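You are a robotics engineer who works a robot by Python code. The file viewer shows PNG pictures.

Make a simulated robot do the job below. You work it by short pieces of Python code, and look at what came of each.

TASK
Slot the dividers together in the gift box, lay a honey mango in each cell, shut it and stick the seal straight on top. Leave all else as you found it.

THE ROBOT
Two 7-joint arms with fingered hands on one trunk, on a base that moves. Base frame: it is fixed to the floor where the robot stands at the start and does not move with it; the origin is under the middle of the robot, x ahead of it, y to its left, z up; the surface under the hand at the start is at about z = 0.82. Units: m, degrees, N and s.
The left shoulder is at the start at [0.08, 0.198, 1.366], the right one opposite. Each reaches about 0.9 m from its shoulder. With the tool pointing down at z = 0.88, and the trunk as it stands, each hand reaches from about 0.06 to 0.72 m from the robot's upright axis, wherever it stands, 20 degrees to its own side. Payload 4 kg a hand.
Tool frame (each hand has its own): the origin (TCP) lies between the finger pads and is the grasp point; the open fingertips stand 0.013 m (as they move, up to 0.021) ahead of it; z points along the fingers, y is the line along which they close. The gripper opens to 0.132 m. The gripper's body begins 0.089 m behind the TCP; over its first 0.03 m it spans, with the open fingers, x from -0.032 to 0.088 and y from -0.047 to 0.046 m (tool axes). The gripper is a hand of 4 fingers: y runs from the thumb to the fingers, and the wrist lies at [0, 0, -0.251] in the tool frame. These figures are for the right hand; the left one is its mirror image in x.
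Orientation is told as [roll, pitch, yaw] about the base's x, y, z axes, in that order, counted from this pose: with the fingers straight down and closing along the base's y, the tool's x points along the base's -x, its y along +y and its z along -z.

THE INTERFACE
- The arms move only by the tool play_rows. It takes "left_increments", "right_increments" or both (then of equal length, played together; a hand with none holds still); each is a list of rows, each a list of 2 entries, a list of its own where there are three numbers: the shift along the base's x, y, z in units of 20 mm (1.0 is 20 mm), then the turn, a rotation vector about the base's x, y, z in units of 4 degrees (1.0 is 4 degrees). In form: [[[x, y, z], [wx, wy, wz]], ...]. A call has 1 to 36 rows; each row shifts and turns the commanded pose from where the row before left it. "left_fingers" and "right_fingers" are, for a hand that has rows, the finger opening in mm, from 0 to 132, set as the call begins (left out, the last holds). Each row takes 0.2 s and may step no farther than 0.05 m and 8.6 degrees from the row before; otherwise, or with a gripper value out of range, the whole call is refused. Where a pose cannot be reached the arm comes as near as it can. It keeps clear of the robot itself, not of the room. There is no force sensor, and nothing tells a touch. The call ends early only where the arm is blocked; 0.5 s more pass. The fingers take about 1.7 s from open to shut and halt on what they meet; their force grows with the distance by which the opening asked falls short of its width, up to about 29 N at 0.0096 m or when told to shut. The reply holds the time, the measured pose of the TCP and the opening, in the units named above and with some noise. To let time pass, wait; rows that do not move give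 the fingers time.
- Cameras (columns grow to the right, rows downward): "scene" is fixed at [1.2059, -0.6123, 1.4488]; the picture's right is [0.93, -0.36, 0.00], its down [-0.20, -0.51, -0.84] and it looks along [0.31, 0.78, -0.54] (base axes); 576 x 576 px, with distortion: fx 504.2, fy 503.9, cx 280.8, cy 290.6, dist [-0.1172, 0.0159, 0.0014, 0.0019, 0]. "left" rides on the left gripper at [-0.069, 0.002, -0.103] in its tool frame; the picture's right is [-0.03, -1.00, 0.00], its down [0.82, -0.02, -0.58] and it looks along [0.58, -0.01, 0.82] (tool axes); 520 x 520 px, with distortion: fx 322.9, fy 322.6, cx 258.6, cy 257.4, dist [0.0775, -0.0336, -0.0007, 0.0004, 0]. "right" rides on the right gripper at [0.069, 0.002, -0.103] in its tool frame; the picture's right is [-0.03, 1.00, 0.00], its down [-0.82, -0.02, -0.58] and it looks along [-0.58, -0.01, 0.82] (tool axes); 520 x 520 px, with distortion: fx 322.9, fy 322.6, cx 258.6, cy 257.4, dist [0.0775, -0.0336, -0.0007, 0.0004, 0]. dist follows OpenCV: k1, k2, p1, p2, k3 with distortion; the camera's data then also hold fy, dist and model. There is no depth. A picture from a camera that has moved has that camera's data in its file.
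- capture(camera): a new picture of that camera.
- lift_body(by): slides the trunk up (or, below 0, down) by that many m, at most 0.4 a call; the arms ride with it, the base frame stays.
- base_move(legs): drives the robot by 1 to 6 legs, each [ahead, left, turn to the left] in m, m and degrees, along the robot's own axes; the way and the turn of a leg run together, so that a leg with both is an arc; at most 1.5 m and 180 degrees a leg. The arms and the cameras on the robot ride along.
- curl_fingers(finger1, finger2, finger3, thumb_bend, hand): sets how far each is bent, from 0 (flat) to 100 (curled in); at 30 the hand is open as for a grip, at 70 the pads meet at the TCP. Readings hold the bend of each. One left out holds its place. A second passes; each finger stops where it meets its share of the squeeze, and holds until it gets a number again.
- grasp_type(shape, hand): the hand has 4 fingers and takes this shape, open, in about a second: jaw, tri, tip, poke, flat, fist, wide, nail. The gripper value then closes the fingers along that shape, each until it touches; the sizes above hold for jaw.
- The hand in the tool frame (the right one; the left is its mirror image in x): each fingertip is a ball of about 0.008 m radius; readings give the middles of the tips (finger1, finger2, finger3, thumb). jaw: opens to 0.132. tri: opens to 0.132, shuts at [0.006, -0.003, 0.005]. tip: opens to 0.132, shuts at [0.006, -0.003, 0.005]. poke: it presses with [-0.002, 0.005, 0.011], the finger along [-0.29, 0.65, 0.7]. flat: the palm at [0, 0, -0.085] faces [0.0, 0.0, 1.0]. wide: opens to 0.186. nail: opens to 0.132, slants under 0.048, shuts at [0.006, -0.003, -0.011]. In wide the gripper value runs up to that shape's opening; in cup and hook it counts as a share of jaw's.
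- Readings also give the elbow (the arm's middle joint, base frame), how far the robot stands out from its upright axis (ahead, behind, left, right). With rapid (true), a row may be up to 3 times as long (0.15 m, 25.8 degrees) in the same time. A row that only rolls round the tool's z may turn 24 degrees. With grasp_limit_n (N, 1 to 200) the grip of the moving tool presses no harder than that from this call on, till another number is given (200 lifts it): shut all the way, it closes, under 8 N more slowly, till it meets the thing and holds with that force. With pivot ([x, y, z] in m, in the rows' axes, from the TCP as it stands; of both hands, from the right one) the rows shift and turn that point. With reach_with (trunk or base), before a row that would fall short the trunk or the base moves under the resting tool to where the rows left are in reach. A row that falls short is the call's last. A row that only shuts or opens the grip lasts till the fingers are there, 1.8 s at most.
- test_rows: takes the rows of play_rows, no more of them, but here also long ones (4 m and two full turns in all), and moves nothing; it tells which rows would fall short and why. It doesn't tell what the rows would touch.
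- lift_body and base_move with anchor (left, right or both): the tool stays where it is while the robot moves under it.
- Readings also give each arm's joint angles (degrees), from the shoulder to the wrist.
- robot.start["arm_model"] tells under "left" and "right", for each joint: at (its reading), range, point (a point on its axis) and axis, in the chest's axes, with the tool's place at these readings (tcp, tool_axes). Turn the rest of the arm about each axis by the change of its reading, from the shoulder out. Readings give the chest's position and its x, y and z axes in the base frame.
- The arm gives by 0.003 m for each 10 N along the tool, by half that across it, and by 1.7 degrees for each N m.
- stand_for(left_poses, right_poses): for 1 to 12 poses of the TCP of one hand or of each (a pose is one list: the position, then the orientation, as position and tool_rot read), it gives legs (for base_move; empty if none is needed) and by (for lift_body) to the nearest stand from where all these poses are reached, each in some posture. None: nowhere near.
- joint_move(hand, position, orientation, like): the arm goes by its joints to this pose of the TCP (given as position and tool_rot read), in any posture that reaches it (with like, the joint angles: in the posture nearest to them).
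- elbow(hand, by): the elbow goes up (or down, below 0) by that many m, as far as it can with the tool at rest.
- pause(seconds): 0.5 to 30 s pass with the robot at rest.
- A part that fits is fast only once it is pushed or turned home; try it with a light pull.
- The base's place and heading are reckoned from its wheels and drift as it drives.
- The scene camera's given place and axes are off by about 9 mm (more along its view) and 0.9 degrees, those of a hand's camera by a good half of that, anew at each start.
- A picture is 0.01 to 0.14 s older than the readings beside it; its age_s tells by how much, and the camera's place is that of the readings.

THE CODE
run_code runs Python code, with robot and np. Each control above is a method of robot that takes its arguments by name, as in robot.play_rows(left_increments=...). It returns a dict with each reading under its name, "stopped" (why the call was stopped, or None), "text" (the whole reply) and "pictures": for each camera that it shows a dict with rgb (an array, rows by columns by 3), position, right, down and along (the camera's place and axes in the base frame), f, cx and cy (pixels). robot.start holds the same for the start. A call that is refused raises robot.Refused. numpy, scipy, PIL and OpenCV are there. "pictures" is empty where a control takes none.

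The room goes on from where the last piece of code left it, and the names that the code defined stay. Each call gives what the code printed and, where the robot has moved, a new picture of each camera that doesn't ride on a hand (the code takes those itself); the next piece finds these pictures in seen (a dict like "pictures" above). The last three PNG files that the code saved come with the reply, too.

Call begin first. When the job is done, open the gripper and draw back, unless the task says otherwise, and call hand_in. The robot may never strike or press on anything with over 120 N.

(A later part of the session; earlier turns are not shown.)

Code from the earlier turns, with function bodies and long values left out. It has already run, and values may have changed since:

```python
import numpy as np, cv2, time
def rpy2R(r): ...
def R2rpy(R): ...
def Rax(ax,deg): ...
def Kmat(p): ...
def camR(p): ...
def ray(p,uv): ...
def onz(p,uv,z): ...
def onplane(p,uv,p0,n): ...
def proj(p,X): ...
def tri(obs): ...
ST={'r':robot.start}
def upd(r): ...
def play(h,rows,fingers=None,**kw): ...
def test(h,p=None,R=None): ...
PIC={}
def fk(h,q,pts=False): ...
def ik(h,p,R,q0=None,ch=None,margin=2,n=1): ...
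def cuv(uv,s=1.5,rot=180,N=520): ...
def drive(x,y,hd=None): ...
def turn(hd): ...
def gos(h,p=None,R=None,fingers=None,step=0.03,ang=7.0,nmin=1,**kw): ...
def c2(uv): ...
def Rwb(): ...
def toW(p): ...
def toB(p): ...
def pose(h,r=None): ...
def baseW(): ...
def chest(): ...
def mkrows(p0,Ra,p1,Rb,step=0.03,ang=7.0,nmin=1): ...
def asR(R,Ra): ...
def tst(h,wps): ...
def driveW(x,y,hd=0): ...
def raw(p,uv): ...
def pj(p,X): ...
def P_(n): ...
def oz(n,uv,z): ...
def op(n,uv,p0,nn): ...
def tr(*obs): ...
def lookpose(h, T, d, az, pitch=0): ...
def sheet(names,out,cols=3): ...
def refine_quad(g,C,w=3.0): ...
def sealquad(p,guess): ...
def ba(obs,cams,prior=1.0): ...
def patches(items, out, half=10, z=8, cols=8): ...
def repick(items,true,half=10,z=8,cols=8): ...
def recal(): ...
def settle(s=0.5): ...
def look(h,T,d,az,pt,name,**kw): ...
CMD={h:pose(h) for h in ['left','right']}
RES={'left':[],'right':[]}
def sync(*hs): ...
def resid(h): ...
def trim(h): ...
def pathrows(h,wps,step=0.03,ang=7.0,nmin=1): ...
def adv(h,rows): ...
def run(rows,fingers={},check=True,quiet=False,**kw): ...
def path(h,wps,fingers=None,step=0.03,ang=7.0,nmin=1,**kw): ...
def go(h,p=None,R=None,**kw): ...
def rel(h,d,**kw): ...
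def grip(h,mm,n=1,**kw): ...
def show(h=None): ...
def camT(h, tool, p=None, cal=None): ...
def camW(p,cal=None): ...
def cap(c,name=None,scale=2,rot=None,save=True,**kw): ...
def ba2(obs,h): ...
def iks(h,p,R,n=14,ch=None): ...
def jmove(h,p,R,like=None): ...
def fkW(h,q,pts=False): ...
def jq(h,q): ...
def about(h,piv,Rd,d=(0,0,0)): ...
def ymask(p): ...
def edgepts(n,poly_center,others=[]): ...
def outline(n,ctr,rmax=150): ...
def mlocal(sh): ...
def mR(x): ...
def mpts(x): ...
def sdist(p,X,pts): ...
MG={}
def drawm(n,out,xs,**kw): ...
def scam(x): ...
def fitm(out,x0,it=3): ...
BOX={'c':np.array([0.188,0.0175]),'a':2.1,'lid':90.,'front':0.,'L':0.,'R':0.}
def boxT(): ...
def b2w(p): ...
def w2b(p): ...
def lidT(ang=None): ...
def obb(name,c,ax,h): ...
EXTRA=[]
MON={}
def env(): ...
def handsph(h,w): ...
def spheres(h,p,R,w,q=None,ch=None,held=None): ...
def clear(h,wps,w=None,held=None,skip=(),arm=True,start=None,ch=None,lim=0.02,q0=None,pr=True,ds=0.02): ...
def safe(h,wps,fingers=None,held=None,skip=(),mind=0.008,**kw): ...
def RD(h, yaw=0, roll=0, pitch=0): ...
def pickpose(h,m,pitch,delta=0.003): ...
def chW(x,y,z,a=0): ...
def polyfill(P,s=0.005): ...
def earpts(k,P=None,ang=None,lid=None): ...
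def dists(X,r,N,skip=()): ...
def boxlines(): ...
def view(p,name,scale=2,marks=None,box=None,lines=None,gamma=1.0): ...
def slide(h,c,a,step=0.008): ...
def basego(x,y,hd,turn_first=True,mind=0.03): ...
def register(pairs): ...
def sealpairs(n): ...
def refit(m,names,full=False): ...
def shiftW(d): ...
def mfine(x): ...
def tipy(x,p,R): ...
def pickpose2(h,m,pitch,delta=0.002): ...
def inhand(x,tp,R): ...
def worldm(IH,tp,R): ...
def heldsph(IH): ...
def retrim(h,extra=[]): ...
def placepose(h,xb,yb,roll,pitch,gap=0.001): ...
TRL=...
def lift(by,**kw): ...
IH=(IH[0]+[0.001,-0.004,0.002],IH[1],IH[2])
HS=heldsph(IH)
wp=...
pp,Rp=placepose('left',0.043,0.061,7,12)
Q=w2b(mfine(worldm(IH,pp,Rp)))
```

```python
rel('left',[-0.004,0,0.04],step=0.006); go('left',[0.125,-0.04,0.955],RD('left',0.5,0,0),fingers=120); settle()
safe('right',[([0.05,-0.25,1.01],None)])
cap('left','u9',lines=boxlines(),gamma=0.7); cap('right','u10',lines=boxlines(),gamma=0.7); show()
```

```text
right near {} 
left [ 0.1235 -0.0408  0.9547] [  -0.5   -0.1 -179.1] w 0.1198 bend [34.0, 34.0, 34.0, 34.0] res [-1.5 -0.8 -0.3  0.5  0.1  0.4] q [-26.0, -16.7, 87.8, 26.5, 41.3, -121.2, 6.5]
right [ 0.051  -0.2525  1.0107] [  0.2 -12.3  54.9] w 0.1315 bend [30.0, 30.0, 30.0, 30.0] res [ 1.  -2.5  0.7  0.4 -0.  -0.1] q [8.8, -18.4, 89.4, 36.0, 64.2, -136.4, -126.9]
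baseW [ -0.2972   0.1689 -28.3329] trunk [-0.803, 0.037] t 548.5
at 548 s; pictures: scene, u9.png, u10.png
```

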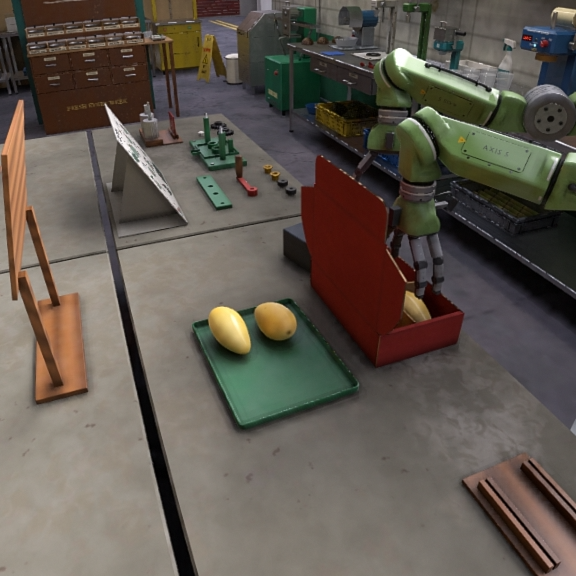

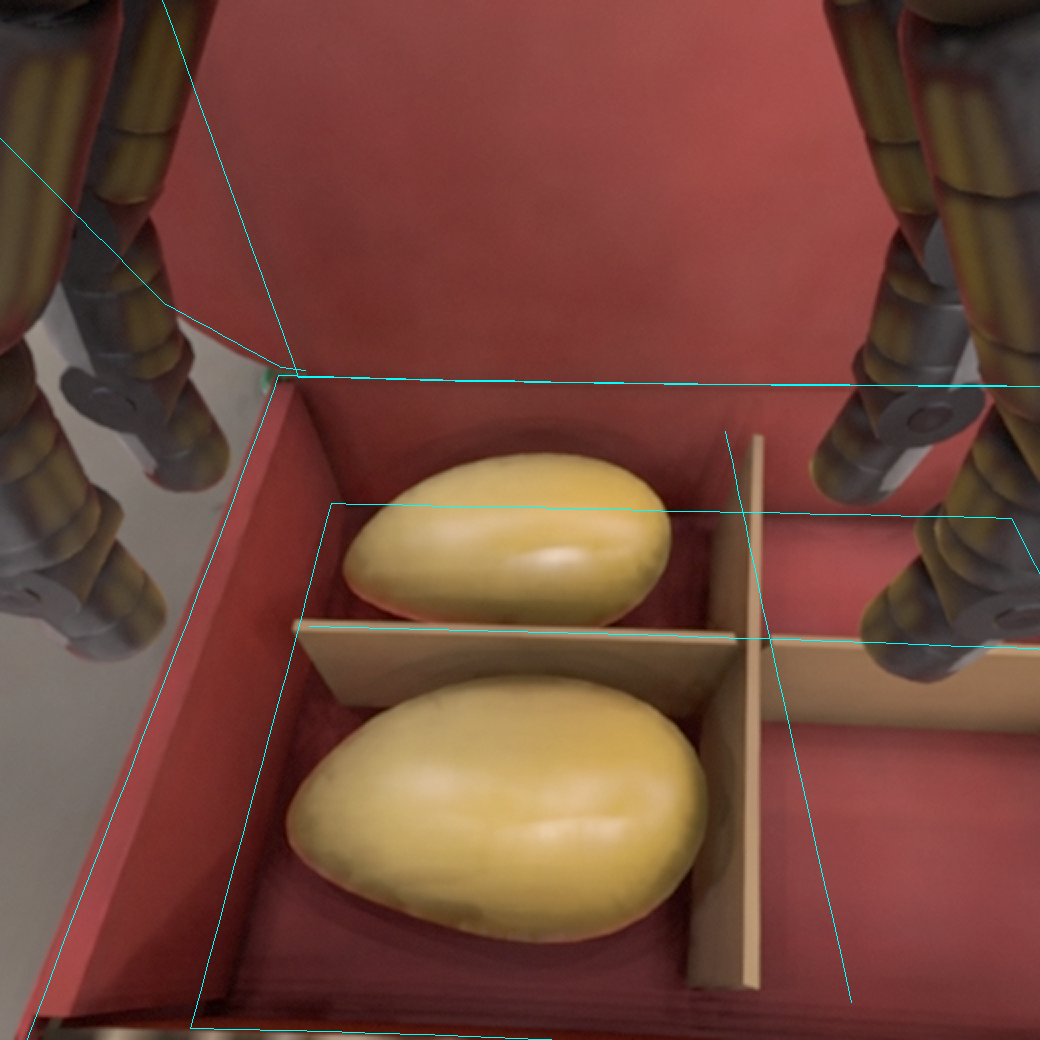

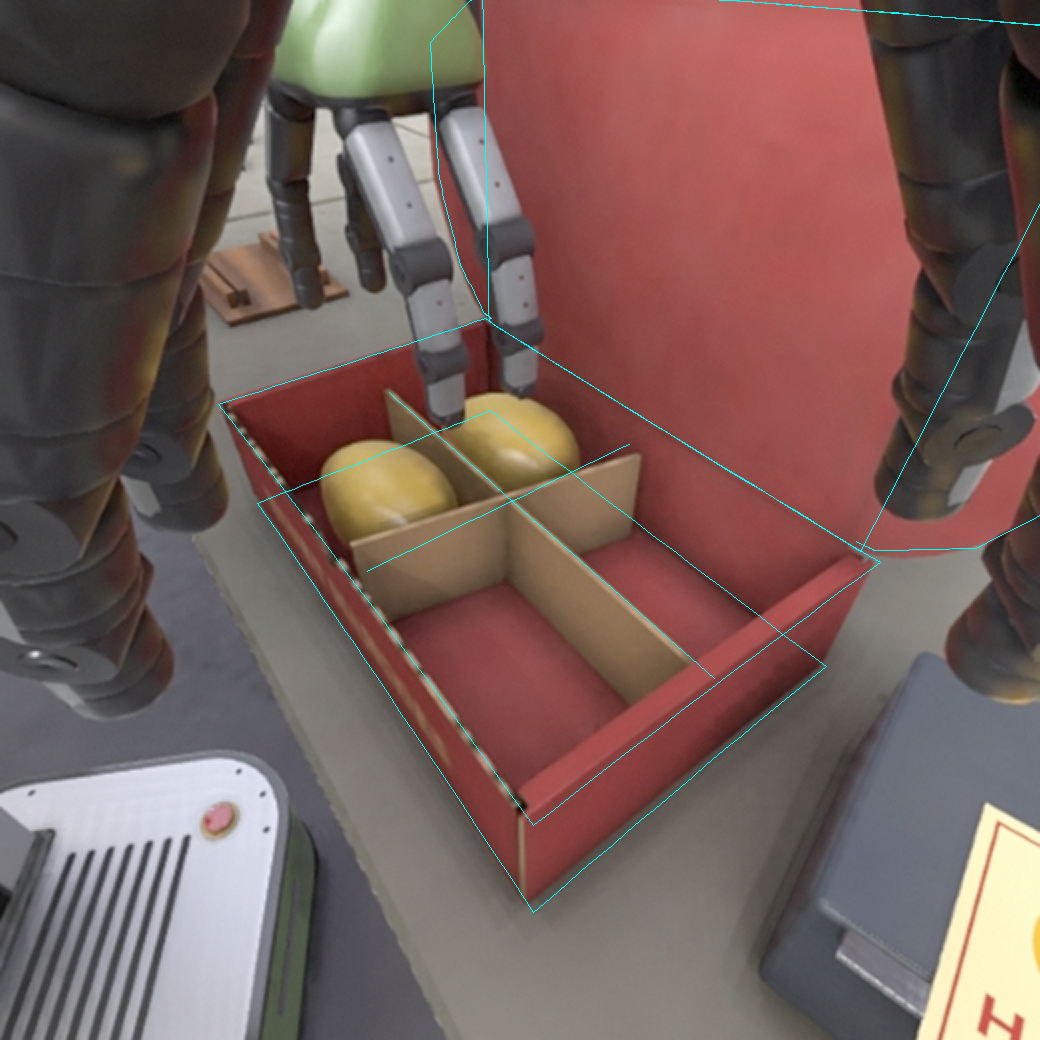

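```python
import os, inspect
import types
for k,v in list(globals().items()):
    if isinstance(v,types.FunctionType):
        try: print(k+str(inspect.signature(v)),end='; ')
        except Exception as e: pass
print(); show(); print(BOX); print(MG)
p=cap('scene','s_now',lines=boxlines())
```

```text
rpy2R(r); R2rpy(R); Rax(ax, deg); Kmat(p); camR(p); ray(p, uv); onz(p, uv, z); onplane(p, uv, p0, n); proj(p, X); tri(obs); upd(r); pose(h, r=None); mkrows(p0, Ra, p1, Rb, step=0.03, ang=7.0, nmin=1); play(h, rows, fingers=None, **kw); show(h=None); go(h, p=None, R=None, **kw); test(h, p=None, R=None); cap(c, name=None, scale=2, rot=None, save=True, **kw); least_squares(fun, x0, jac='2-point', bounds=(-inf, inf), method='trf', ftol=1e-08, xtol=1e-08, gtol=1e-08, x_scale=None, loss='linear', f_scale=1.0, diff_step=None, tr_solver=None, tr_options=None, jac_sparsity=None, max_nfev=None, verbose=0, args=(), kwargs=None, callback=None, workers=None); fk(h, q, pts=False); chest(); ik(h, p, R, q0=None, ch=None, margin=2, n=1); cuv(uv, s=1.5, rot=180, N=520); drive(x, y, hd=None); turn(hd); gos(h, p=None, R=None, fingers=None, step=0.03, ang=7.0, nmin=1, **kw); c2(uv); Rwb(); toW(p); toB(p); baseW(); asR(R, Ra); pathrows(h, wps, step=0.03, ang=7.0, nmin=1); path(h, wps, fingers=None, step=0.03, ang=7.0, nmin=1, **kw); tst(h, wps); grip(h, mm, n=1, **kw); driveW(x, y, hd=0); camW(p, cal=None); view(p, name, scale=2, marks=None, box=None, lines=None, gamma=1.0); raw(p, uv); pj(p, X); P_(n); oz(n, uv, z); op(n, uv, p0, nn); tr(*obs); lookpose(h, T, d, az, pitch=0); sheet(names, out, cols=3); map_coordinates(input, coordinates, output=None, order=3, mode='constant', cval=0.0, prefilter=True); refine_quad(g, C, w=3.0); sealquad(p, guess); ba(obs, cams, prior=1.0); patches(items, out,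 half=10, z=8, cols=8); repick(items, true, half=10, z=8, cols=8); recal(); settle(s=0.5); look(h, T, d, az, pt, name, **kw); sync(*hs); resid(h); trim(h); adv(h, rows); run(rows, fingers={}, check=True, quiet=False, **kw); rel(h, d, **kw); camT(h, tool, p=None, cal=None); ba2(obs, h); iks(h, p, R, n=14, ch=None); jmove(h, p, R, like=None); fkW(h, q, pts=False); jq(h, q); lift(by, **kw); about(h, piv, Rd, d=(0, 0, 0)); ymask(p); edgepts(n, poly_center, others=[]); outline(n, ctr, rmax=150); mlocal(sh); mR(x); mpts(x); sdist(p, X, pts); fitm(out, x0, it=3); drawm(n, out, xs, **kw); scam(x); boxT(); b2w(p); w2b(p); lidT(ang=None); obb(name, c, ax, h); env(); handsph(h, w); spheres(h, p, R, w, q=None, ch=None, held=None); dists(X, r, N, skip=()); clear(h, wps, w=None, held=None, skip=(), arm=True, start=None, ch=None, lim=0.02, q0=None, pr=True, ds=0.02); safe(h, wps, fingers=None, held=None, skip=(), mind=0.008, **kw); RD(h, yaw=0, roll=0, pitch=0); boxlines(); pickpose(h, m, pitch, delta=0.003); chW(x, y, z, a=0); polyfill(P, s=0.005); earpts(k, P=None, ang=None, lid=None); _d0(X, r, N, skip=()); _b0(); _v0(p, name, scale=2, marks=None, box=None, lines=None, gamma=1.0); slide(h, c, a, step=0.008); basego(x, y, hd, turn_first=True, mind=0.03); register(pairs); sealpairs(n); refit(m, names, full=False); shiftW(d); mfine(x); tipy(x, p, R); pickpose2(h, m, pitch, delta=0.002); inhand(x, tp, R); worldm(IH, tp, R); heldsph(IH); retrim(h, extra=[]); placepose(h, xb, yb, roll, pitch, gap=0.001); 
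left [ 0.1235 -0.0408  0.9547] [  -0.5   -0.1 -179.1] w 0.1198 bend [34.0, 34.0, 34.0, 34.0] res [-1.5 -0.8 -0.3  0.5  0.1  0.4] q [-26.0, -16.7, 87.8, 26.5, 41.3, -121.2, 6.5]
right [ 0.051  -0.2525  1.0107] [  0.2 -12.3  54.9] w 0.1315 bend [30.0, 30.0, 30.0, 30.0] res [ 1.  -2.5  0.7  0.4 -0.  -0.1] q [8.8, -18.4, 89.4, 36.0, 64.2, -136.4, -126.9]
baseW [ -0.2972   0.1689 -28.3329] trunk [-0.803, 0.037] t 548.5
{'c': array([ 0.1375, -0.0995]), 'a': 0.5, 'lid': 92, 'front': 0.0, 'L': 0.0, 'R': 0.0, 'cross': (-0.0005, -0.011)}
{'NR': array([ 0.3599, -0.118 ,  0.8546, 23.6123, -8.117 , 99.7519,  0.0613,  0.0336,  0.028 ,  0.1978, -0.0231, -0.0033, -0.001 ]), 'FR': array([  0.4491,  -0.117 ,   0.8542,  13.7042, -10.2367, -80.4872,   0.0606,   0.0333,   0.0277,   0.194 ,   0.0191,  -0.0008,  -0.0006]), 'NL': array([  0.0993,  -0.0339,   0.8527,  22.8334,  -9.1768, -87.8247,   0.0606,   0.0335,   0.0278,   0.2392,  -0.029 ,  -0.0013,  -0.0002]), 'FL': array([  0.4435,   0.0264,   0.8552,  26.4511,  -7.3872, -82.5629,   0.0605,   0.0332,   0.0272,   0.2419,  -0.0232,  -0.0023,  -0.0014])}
at 548 s; pictures: s_now.png
```

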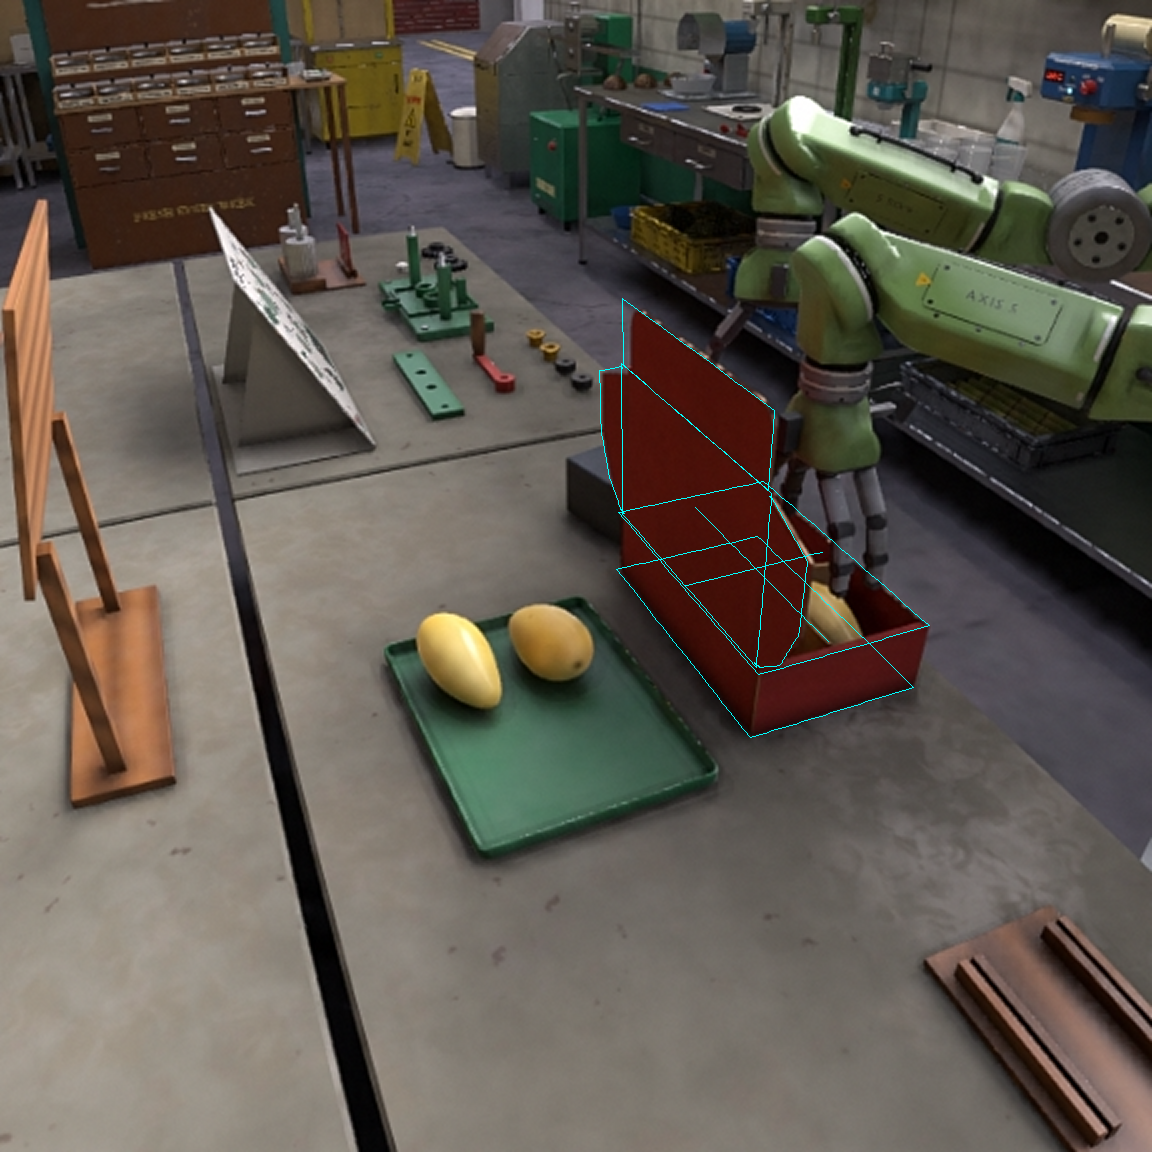

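```python
cap('left','l_now',lines=boxlines(),gamma=0.75); cap('right','r_now',lines=boxlines(),gamma=0.75); print(MON.keys(), EXTRA)
```

```text
dict_keys(['NR', 'FR', 'NL']) []
at 548 s; pictures: l_now.png, r_now.png
```

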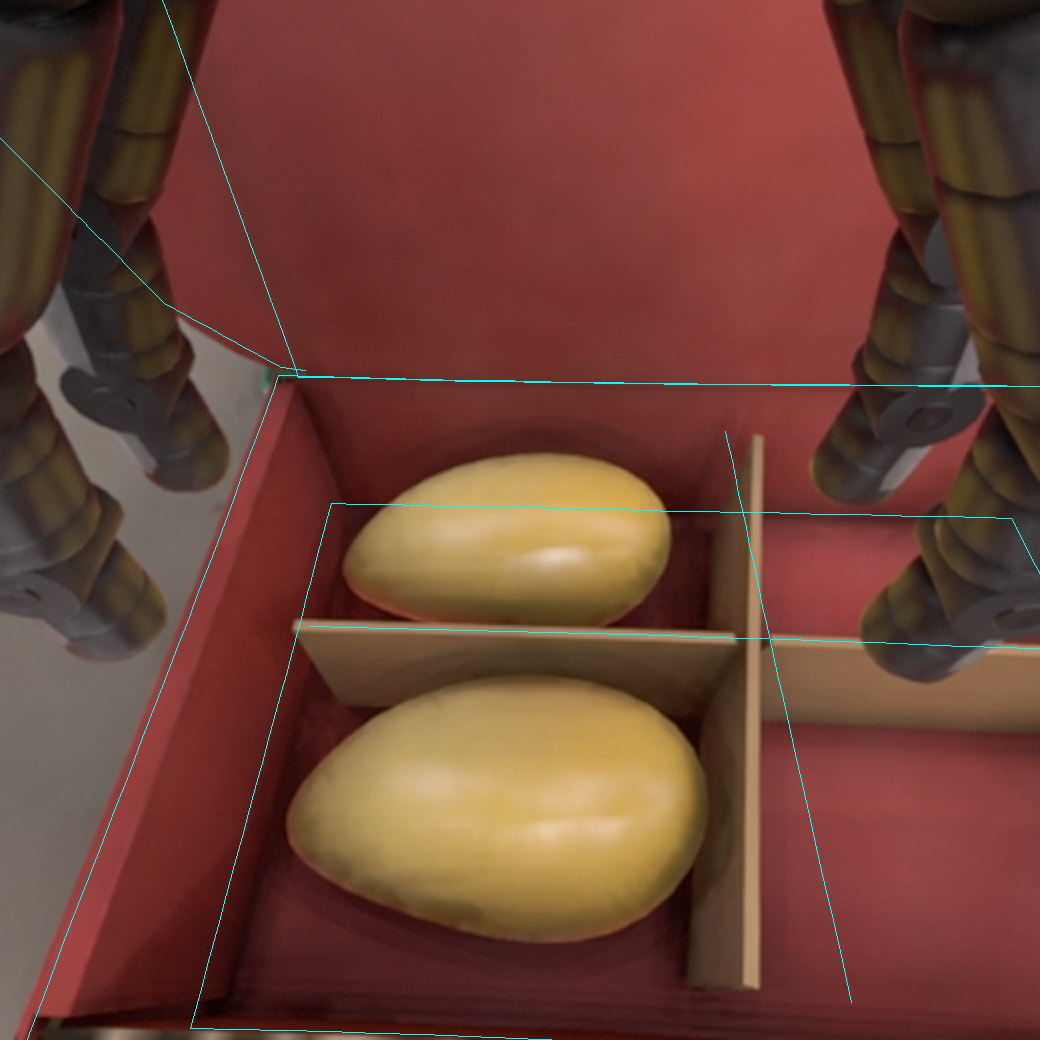

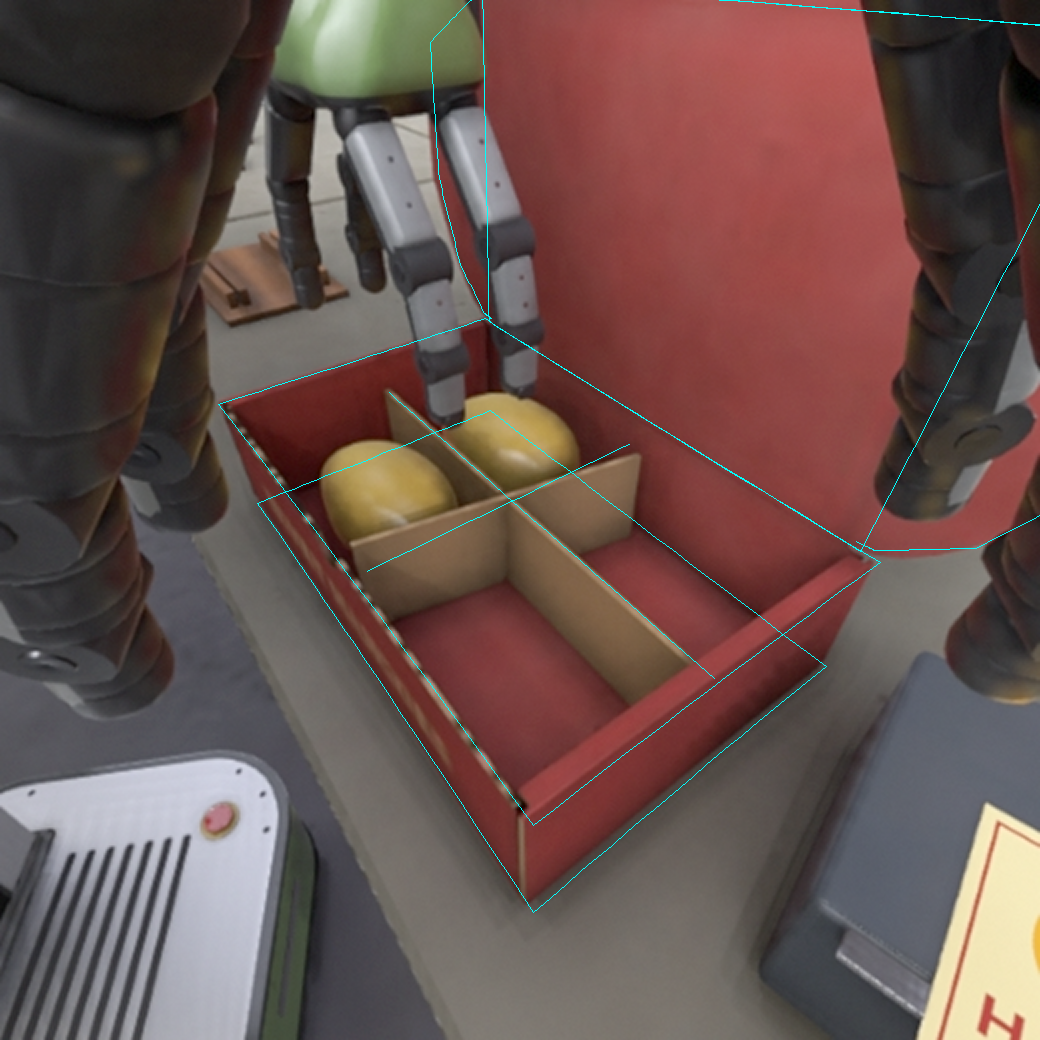

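```python
x=MG['FL'].copy(); x[:3]=[0.181,-0.033,0.853]; x[5]=-89; MG['FL']=x
for m in ['NL','FL']:
    MG[m]=refit(m,['l_now']); MG[m]=refit(m,['l_now']); P=w2b(mfine(MG[m])); print(m,'box min',P.min(0),'max',P.max(0)); MON[m]=mpts(MG[m])
for uv in [(758,437),(752,985),(297,626),(754,638)]: print(uv,w2b(oz('l_now',uv,0.8825)))
cap('left','l_now2',lines=boxlines(),marks=np.vstack([mpts(MG['NL'])[::7],mpts(MG['FL'])[::7]]),gamma=0.75)
```

```text
NL moved mm [0.4 2.  0.1] ang [ 29.4  -9.2 -86. ] shape [ 0.0601  0.035   0.0279  0.293  -0.0342 -0.0029  0.0002] n [37]
NL moved mm [0.3 0.  0. ] ang [ 29.9  -9.1 -85.2] shape [ 0.06    0.0356  0.0279  0.3132 -0.0307 -0.0029  0.0004] n [36]
NL box min [-0.0711  0.008   0.8233] max [-0.0007  0.1267  0.8869]
FL moved mm [2.8 1.6 0.1] ang [ 34.9  -8.5 -86.3] shape [ 0.0605  0.0334  0.0272  0.1882 -0.0333 -0.0004 -0.0016] n [38]
FL moved mm [-0.9 -0.5 -0. ] ang [ 41.3  -8.6 -85.9] shape [ 0.0601  0.034   0.0272  0.1561 -0.0381  0.0004 -0.0018] n [40]
FL box min [0.0149 0.0075 0.8228] max [0.0782 0.1266 0.8856]
(758, 437) [ 0.0774 -0.0216  0.8825]
(752, 985) [-0.079   0.0086  0.8825]
(297, 626) [-0.0003  0.1235  0.8825]
(754, 638) [-0.0003 -0.0066  0.8825]
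at 548 s; pictures: l_now2.png
```

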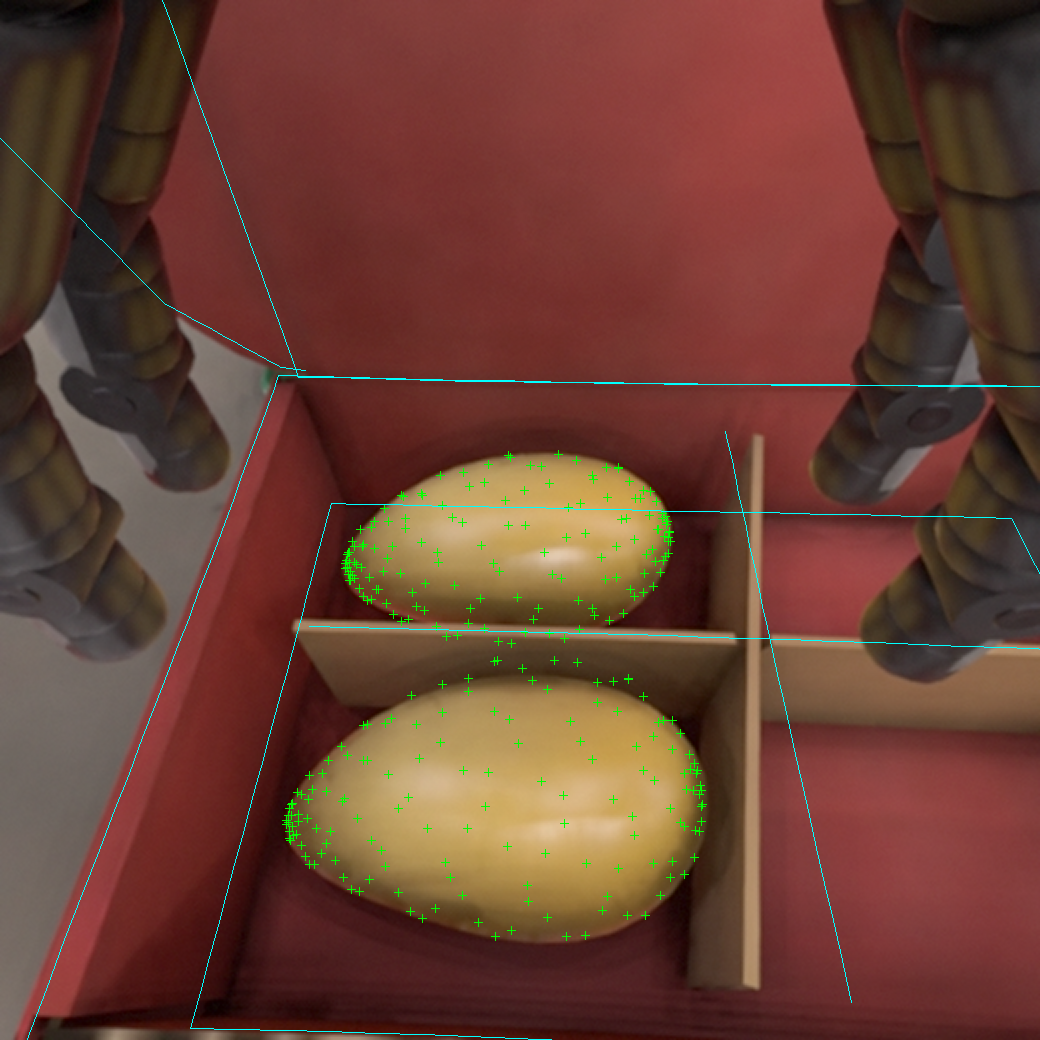

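```python
def fclear(h,p,R,w,ms):
    X,r,N=spheres(h,p,R,w); k=[i for i,n in enumerate(N) if n=='finger']
    return {m:round(1000*(np.linalg.norm(X[k][:,None]-mfine(MG[m])[None],axis=2).min(1)-r[k]).min(),1) for m in ms}
for zt in (0.874,0.877,0.879):
    for yb,yaw,w in [(-0.0066,-10.4,22),(-0.0066,-10.4,3),(0.006,0.5,3),(0.006,0.5,12)]:
        R=RD('left',yaw); p=b2w([-0.0003,yb,zt+0.005]); print(zt,yb,w,fclear('left',p,R,w,['NL','FL']))
BOX['cross']=(-0.0003,-0.0066)
R=RD('left',-10.4); p=b2w([-0.0003,-0.0066,0.882])
clear('left',[(p+[0,0,0.05],R),(p,R)],22,skip=('divL','divS'))
print(tst('left',[(p+[0,0,0.05],R),(p,R)]))
```

```text
0.874 -0.0066 22 {'NL': np.float64(-4.1), 'FL': np.float64(7.5)}
0.874 -0.0066 3 {'NL': np.float64(-0.5), 'FL': np.float64(11.0)}
0.874 0.006 3 {'NL': np.float64(-7.5), 'FL': np.float64(7.0)}
0.874 0.006 12 {'NL': np.float64(-8.2), 'FL': np.float64(5.8)}
0.877 -0.0066 22 {'NL': np.float64(-2.0), 'FL': np.float64(9.3)}
0.877 -0.0066 3 {'NL': np.float64(1.5), 'FL': np.float64(13.0)}
0.877 0.006 3 {'NL': np.float64(-5.3), 'FL': np.float64(8.9)}
0.877 0.006 12 {'NL': np.float64(-6.9), 'FL': np.float64(7.7)}
0.879 -0.0066 22 {'NL': np.float64(-0.5), 'FL': np.float64(10.6)}
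0.879 -0.0066 3 {'NL': np.float64(2.9), 'FL': np.float64(14.4)}
0.879 0.006 3 {'NL': np.float64(-3.7), 'FL': np.float64(10.1)}
0.879 0.006 12 {'NL': np.float64(-5.3), 'FL': np.float64(9.0)}
left near {'NL': (-1, 'finger', 1), 'FL': (10, 'finger', 1)} 
every row is in reach
at 548 s; pictures: scene
```

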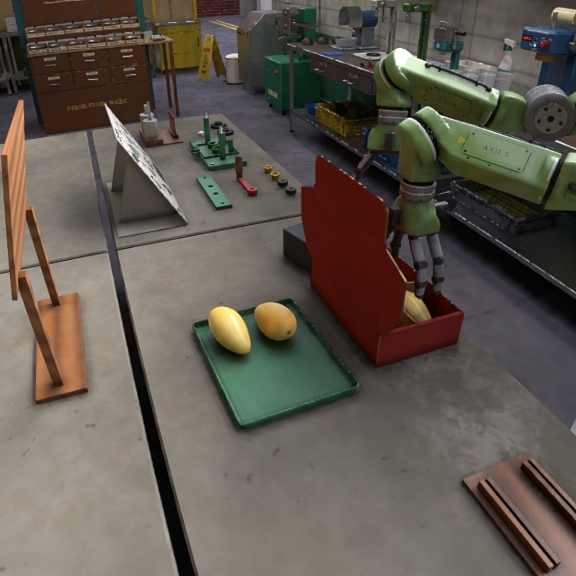

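```python
print(TRL if 'TRL' in globals() else None)
h='left'
wps=[((0.115,0.03,0.96),RD(h,0,0,-4)),((0.135,0.12,0.96),RD(h,0,0,-11)),((0.17,0.2,0.96),RD(h,0,0,-18)),((0.24,0.26,0.97),RD(h,0,0,-12)),((0.27,0.36,0.99),RD(h,10,0,-2)),((0.2,0.52,1.0),RD(h,25,0,0))]
print(tst(h,wps)); safe(h,wps,fingers=60); show()
```

```text
[([0.115, 0.03, 0.955], array([[ 0.9976, -0.    , -0.0698],
       [-0.0037, -0.9986, -0.0522],
       [-0.0697,  0.0523, -0.9962]])), ([0.135, 0.12, 0.955], array([[ 0.9816, -0.    , -0.1908],
       [-0.01  , -0.9986, -0.0514],
       [-0.1905,  0.0523, -0.9803]])), ([0.17, 0.2, 0.955], array([[ 0.9511, -0.    , -0.309 ],
       [-0.0162, -0.9986, -0.0498],
       [-0.3086,  0.0523, -0.9498]])), ([0.26, 0.21, 0.955], array([[ 0.9659, -0.    , -0.2588],
       [-0.0271, -0.9945, -0.101 ],
       [-0.2574,  0.1045, -0.9606]])), ([0.36, 0.2, 0.955], array([[ 1.    , -0.    ,  0.    ],
       [-0.    , -0.9945, -0.1045],
       [ 0.    ,  0.1045, -0.9945]]))]
every row is in reach
left near {} 
left near {} 
left [0.198  0.5201 0.9971] [  -0.2    0.  -154.9] w 0.0601 bend [52.0, 52.0, 52.0, 52.0] res [-2.   0.1 -2.9  0.2  0.1  0.1] q [61.2, -25.8, 87.8, 48.9, 56.7, -144.0, -41.1]
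right [ 0.0519 -0.2502  1.0126] [  0.1 -12.1  55. ] w 0.1315 bend [30.0, 30.0, 30.0, 30.0] res [ 1.9 -0.2  2.6  0.1  0.  -0. ] q [8.8, -18.7, 93.1, 32.4, 63.7, -135.9, -127.2]
baseW [ -0.2972   0.1689 -28.3329] trunk [-0.801, 0.039] t 553.9
at 554 s; pictures: scene
```

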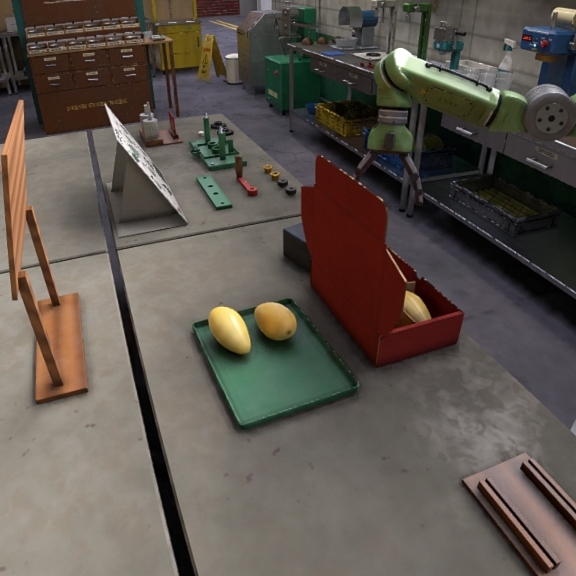

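```python
h='right'; R=RD(h,0.5,-8,2); p=b2w([0,-0.072,0.925])
wps=[((0.09,-0.21,0.98),RD(h,25,-4,8)),(p,R)]
print(tst(h,wps)); safe(h,wps,fingers=36); settle(); show('right'); print(np.round(RES[h][-4:],1))
cap(h,'r1',lines=boxlines(),gamma=0.75);
```

```text
every row is in reach
right near {'wallR': (7, 'finger', 1)} 
Traceback (most recent call last):
  File "code109", line 3, in <module>
    print(tst(h,wps)); safe(h,wps,fingers=36); settle(); show('right'); print(np.round(RES[h][-4:],1))
                       ~~~~^^^^^^^^^^^^^^^^^^
RuntimeError: too near, not moved
at 554 s; pictures: scene
```

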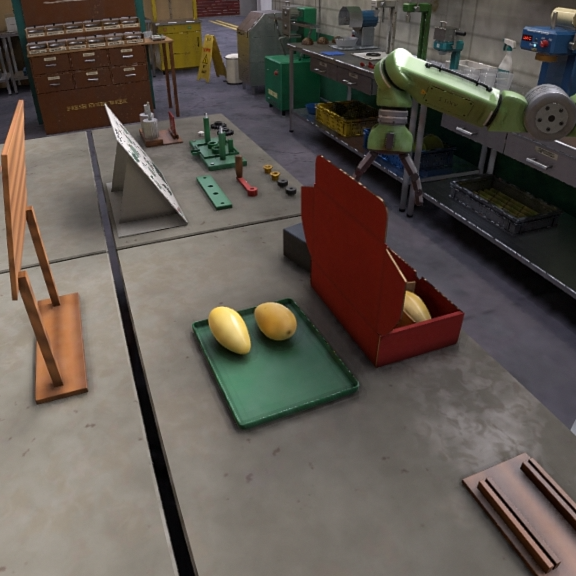

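```python
grip(h,36)
safe(h,wps); settle(); show('right'); print(np.round(RES[h][-4:],1))
cap(h,'r1',lines=boxlines(),gamma=0.75);
```

```text
right near {} 
right [ 0.1388 -0.1726  0.9262] [ 8.  -2.   0.2] w 0.036 bend [59.0, 59.0, 59.0, 59.0] res [ 0.7 -1.1  1.2 -0.  -0.  -0.1] q [-7.7, -1.4, 77.2, 16.6, 45.9, -114.2, -72.7]
[[ 3.2 -0.5  0.2 -0.3 -0.  -0.3]
 [ 1.  -2.5  0.7  0.4 -0.  -0.1]
 [ 0.  -1.1  0.3  0.1  0.  -0. ]
 [ 0.8 -0.7  1.2 -0.   0.1 -0.2]]
at 560 s; pictures: scene, r1.png
```

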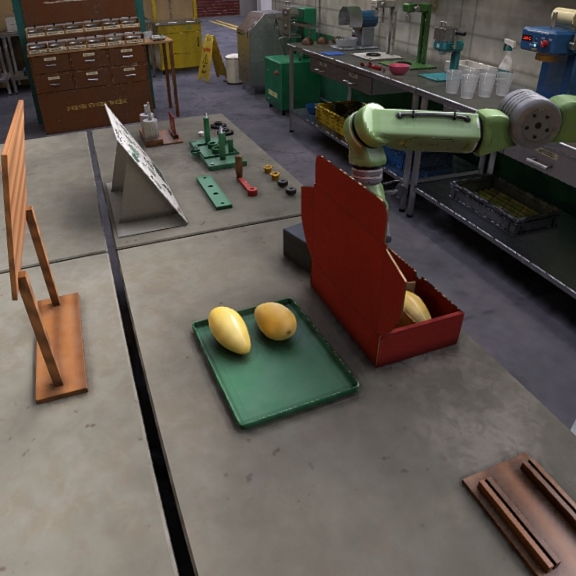

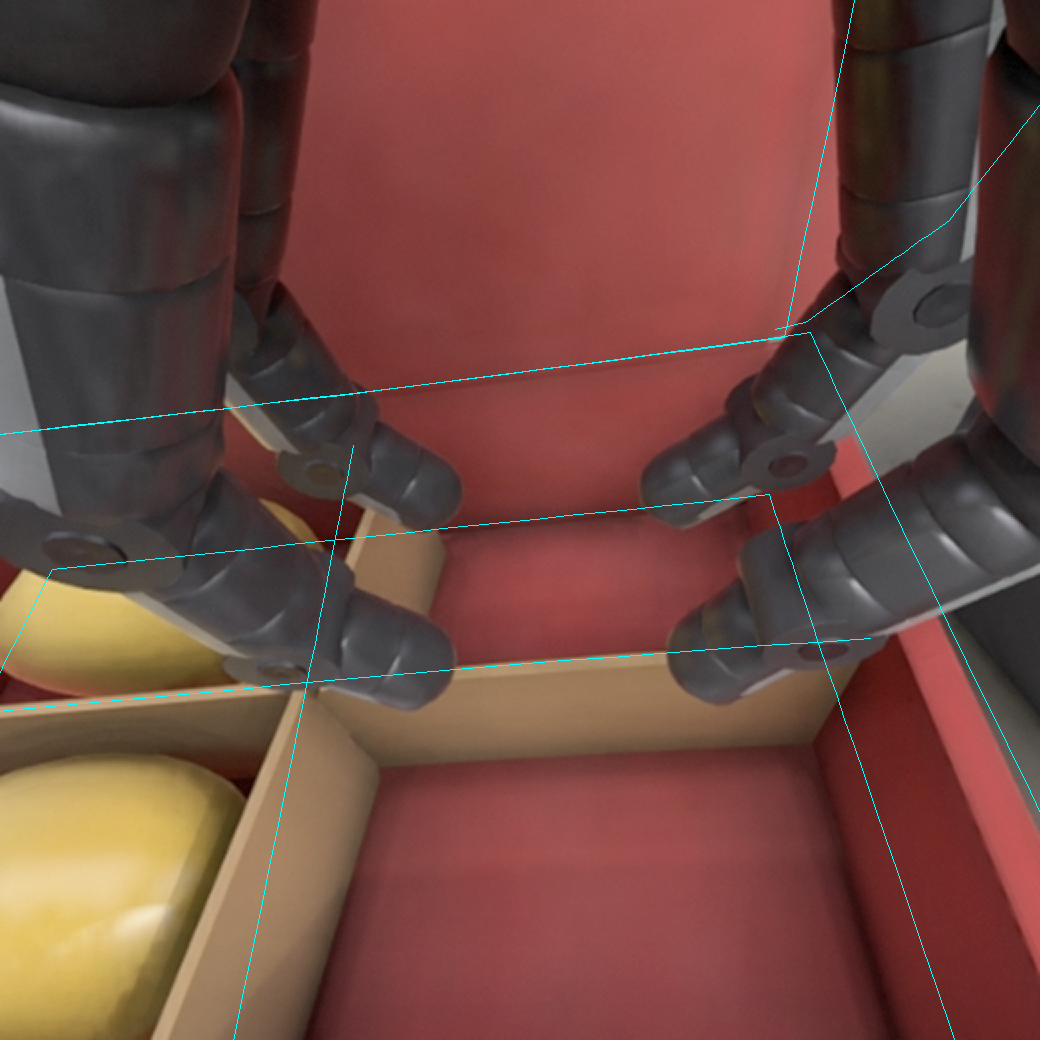

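```python
safe(h,[(b2w([0,-0.070,0.846]),R)],mind=0.003,step=0.012)
go(h,b2w([0,-0.051,0.846]),R,step=0.003); settle(); show('right')
cap(h,'r2',lines=boxlines(),gamma=0.75);
```

```text
right near {'table': (9, 'finger', 0), 'wallR': (8, 'finger', 0), 'divL': (6, 'finger', 0), 'divS': (12, 'finger', 0)} 
right [ 0.1385 -0.1515  0.847 ] [ 7.9 -1.9  0.2] w 0.0341 bend [59.0, 59.0, 59.0, 60.0] res [ 0.5 -1.   1.  -0.1  0.1 -0.1] q [-10.2, 0.6, 65.0, 17.0, 39.1, -100.1, -78.5]
at 564 s; pictures: scene, r2.png
```

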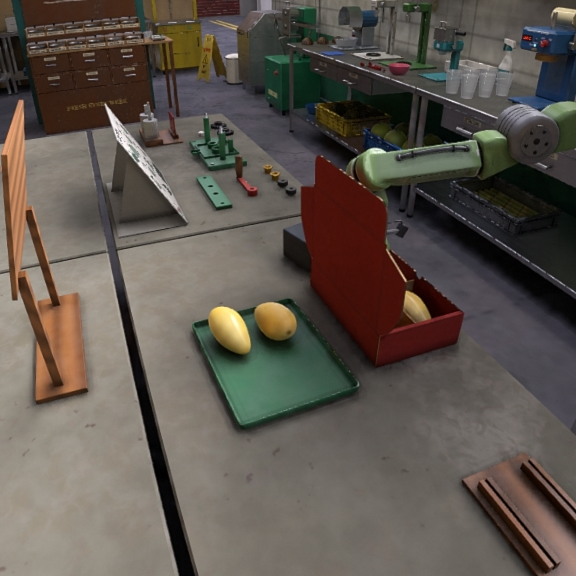

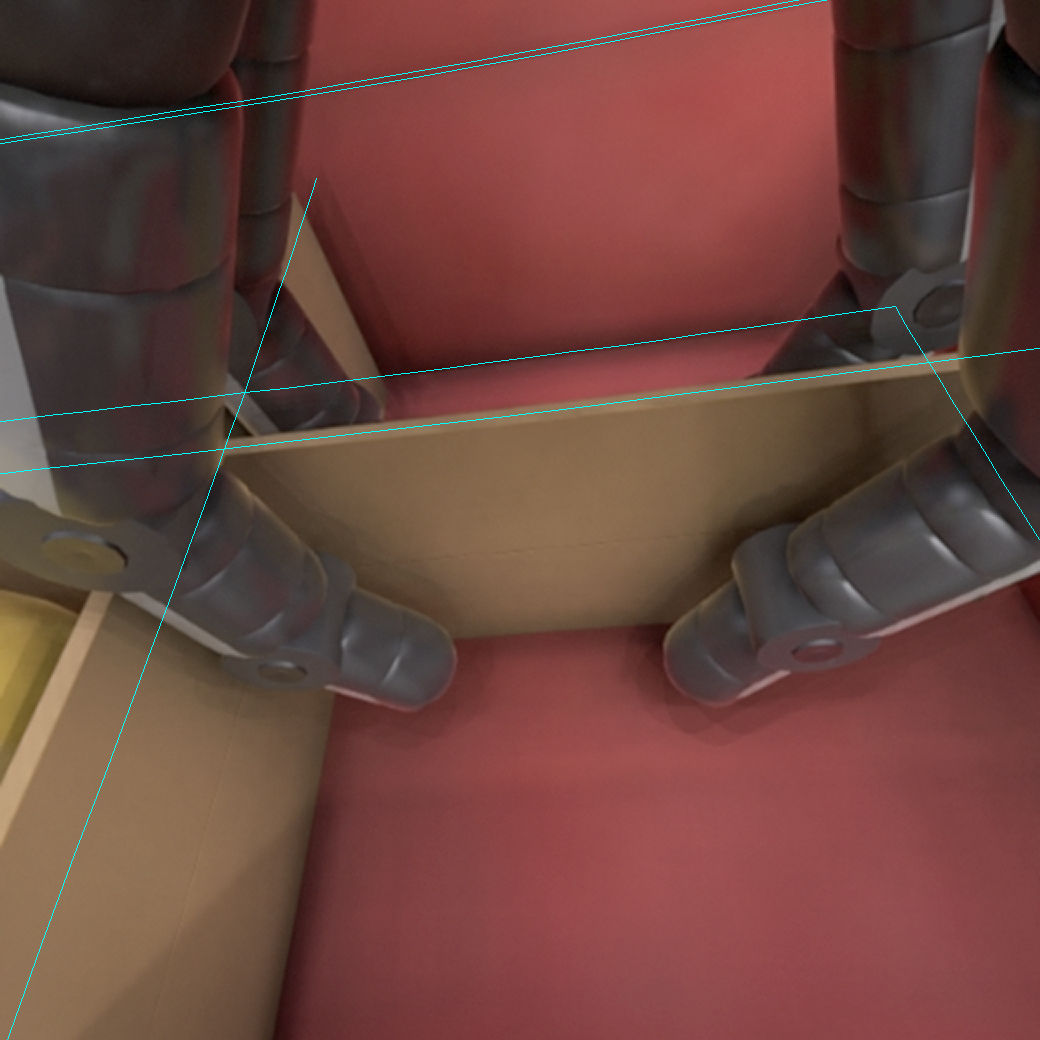

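```python
for uv,z in [((290,195),0.8825),((100,595),0.8825),((0,820),0.8825),((274,1039),0.8225),((335,690),0.8225),((390,392),0.8225)]: print(uv,w2b(oz('r2',uv,z)))
```

```text
(290, 195) [ 0.0745 -0.0016  0.8825]
(100, 595) [-0.0236  0.0029  0.8825]
(0, 820) [-0.0492  0.0027  0.8825]
(274, 1039) [-0.0668 -0.0018  0.8225]
(335, 690) [-0.0117 -0.0018  0.8225]
(390, 392) [ 0.0801 -0.0036  0.8225]
at 564 s; pictures: none, as the robot has not moved
```

```python
go(h,b2w([0,-0.0455,0.846]),R,step=0.002); settle()
go(h,b2w([0,-0.062,0.846]),R,step=0.006)
go(h,b2w([-0.003,-0.062,0.93]),R,step=0.015)
BOX['cross']=(0,0.005)
safe(h,[(b2w([-0.012,0.0,0.975]),RD(h,0.5,0,0))]); grip(h,132); settle(); show('right')
cap(h,'r3',lines=boxlines(),gamma=0.75);
```

```text
right near {} 
right [ 0.124  -0.1028  0.9757] [ 0.  -0.1  0.5] w 0.1316 bend [30.0, 30.0, 30.0, 30.0] res [-1.5 -3.2  0.7  0.  -0.1 -0. ] q [-20.3, -12.4, 88.1, 24.0, 43.2, -123.9, -55.3]
at 571 s; pictures: scene, r3.png
```

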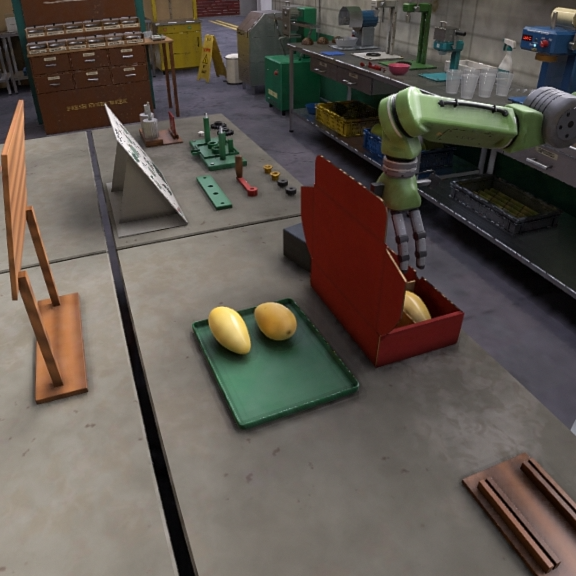

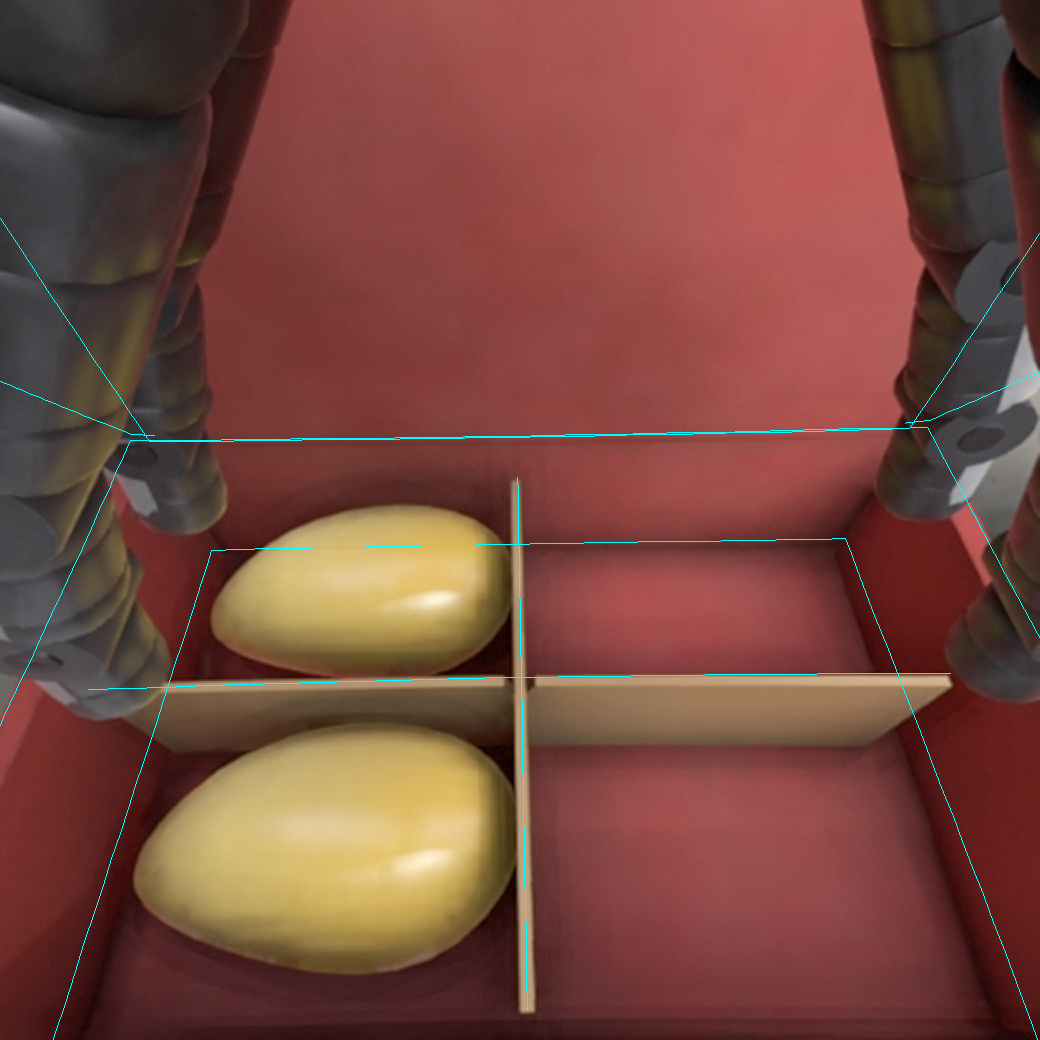

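```python
grip(h,36)
R=RD(h,0.5); p=b2w([-0.045,-0.144,0.88])
safe(h,[(p+[0,0,0.06],R)]); safe(h,[(p,R)],skip=('wallR',),step=0.015,mind=0.005)
grip(h,0,grasp_limit_n=15); show('right')
LOC={m:(w2b(MG[m][:3]),MG[m][5]-BOX['a']) for m in ['NL','FL']}
def boxm():
    for m,(c,a) in LOC.items(): MG[m][:3]=b2w(c); MG[m][5]=a+BOX['a']; MON[m]=mpts(MG[m])
cap(h,'r4',lines=boxlines(),gamma=0.75);
```

```text
right near {} 
right near {'wallF': (17, 'finger', 0), 'divL': (17, 'finger', 0), 'disp': (13, 'finger', 0)} 
right [ 0.0919 -0.2455  0.8802] [0.  0.  0.8] w 0.0045 bend [67.0, 67.0, 71.0, 71.0] res [-1.8 -1.6  0.2 -0.  -0.   0.3] q [-1.5, -5.2, 68.3, 25.9, 34.6, -108.0, -82.9]
at 579 s; pictures: scene, r4.png
```

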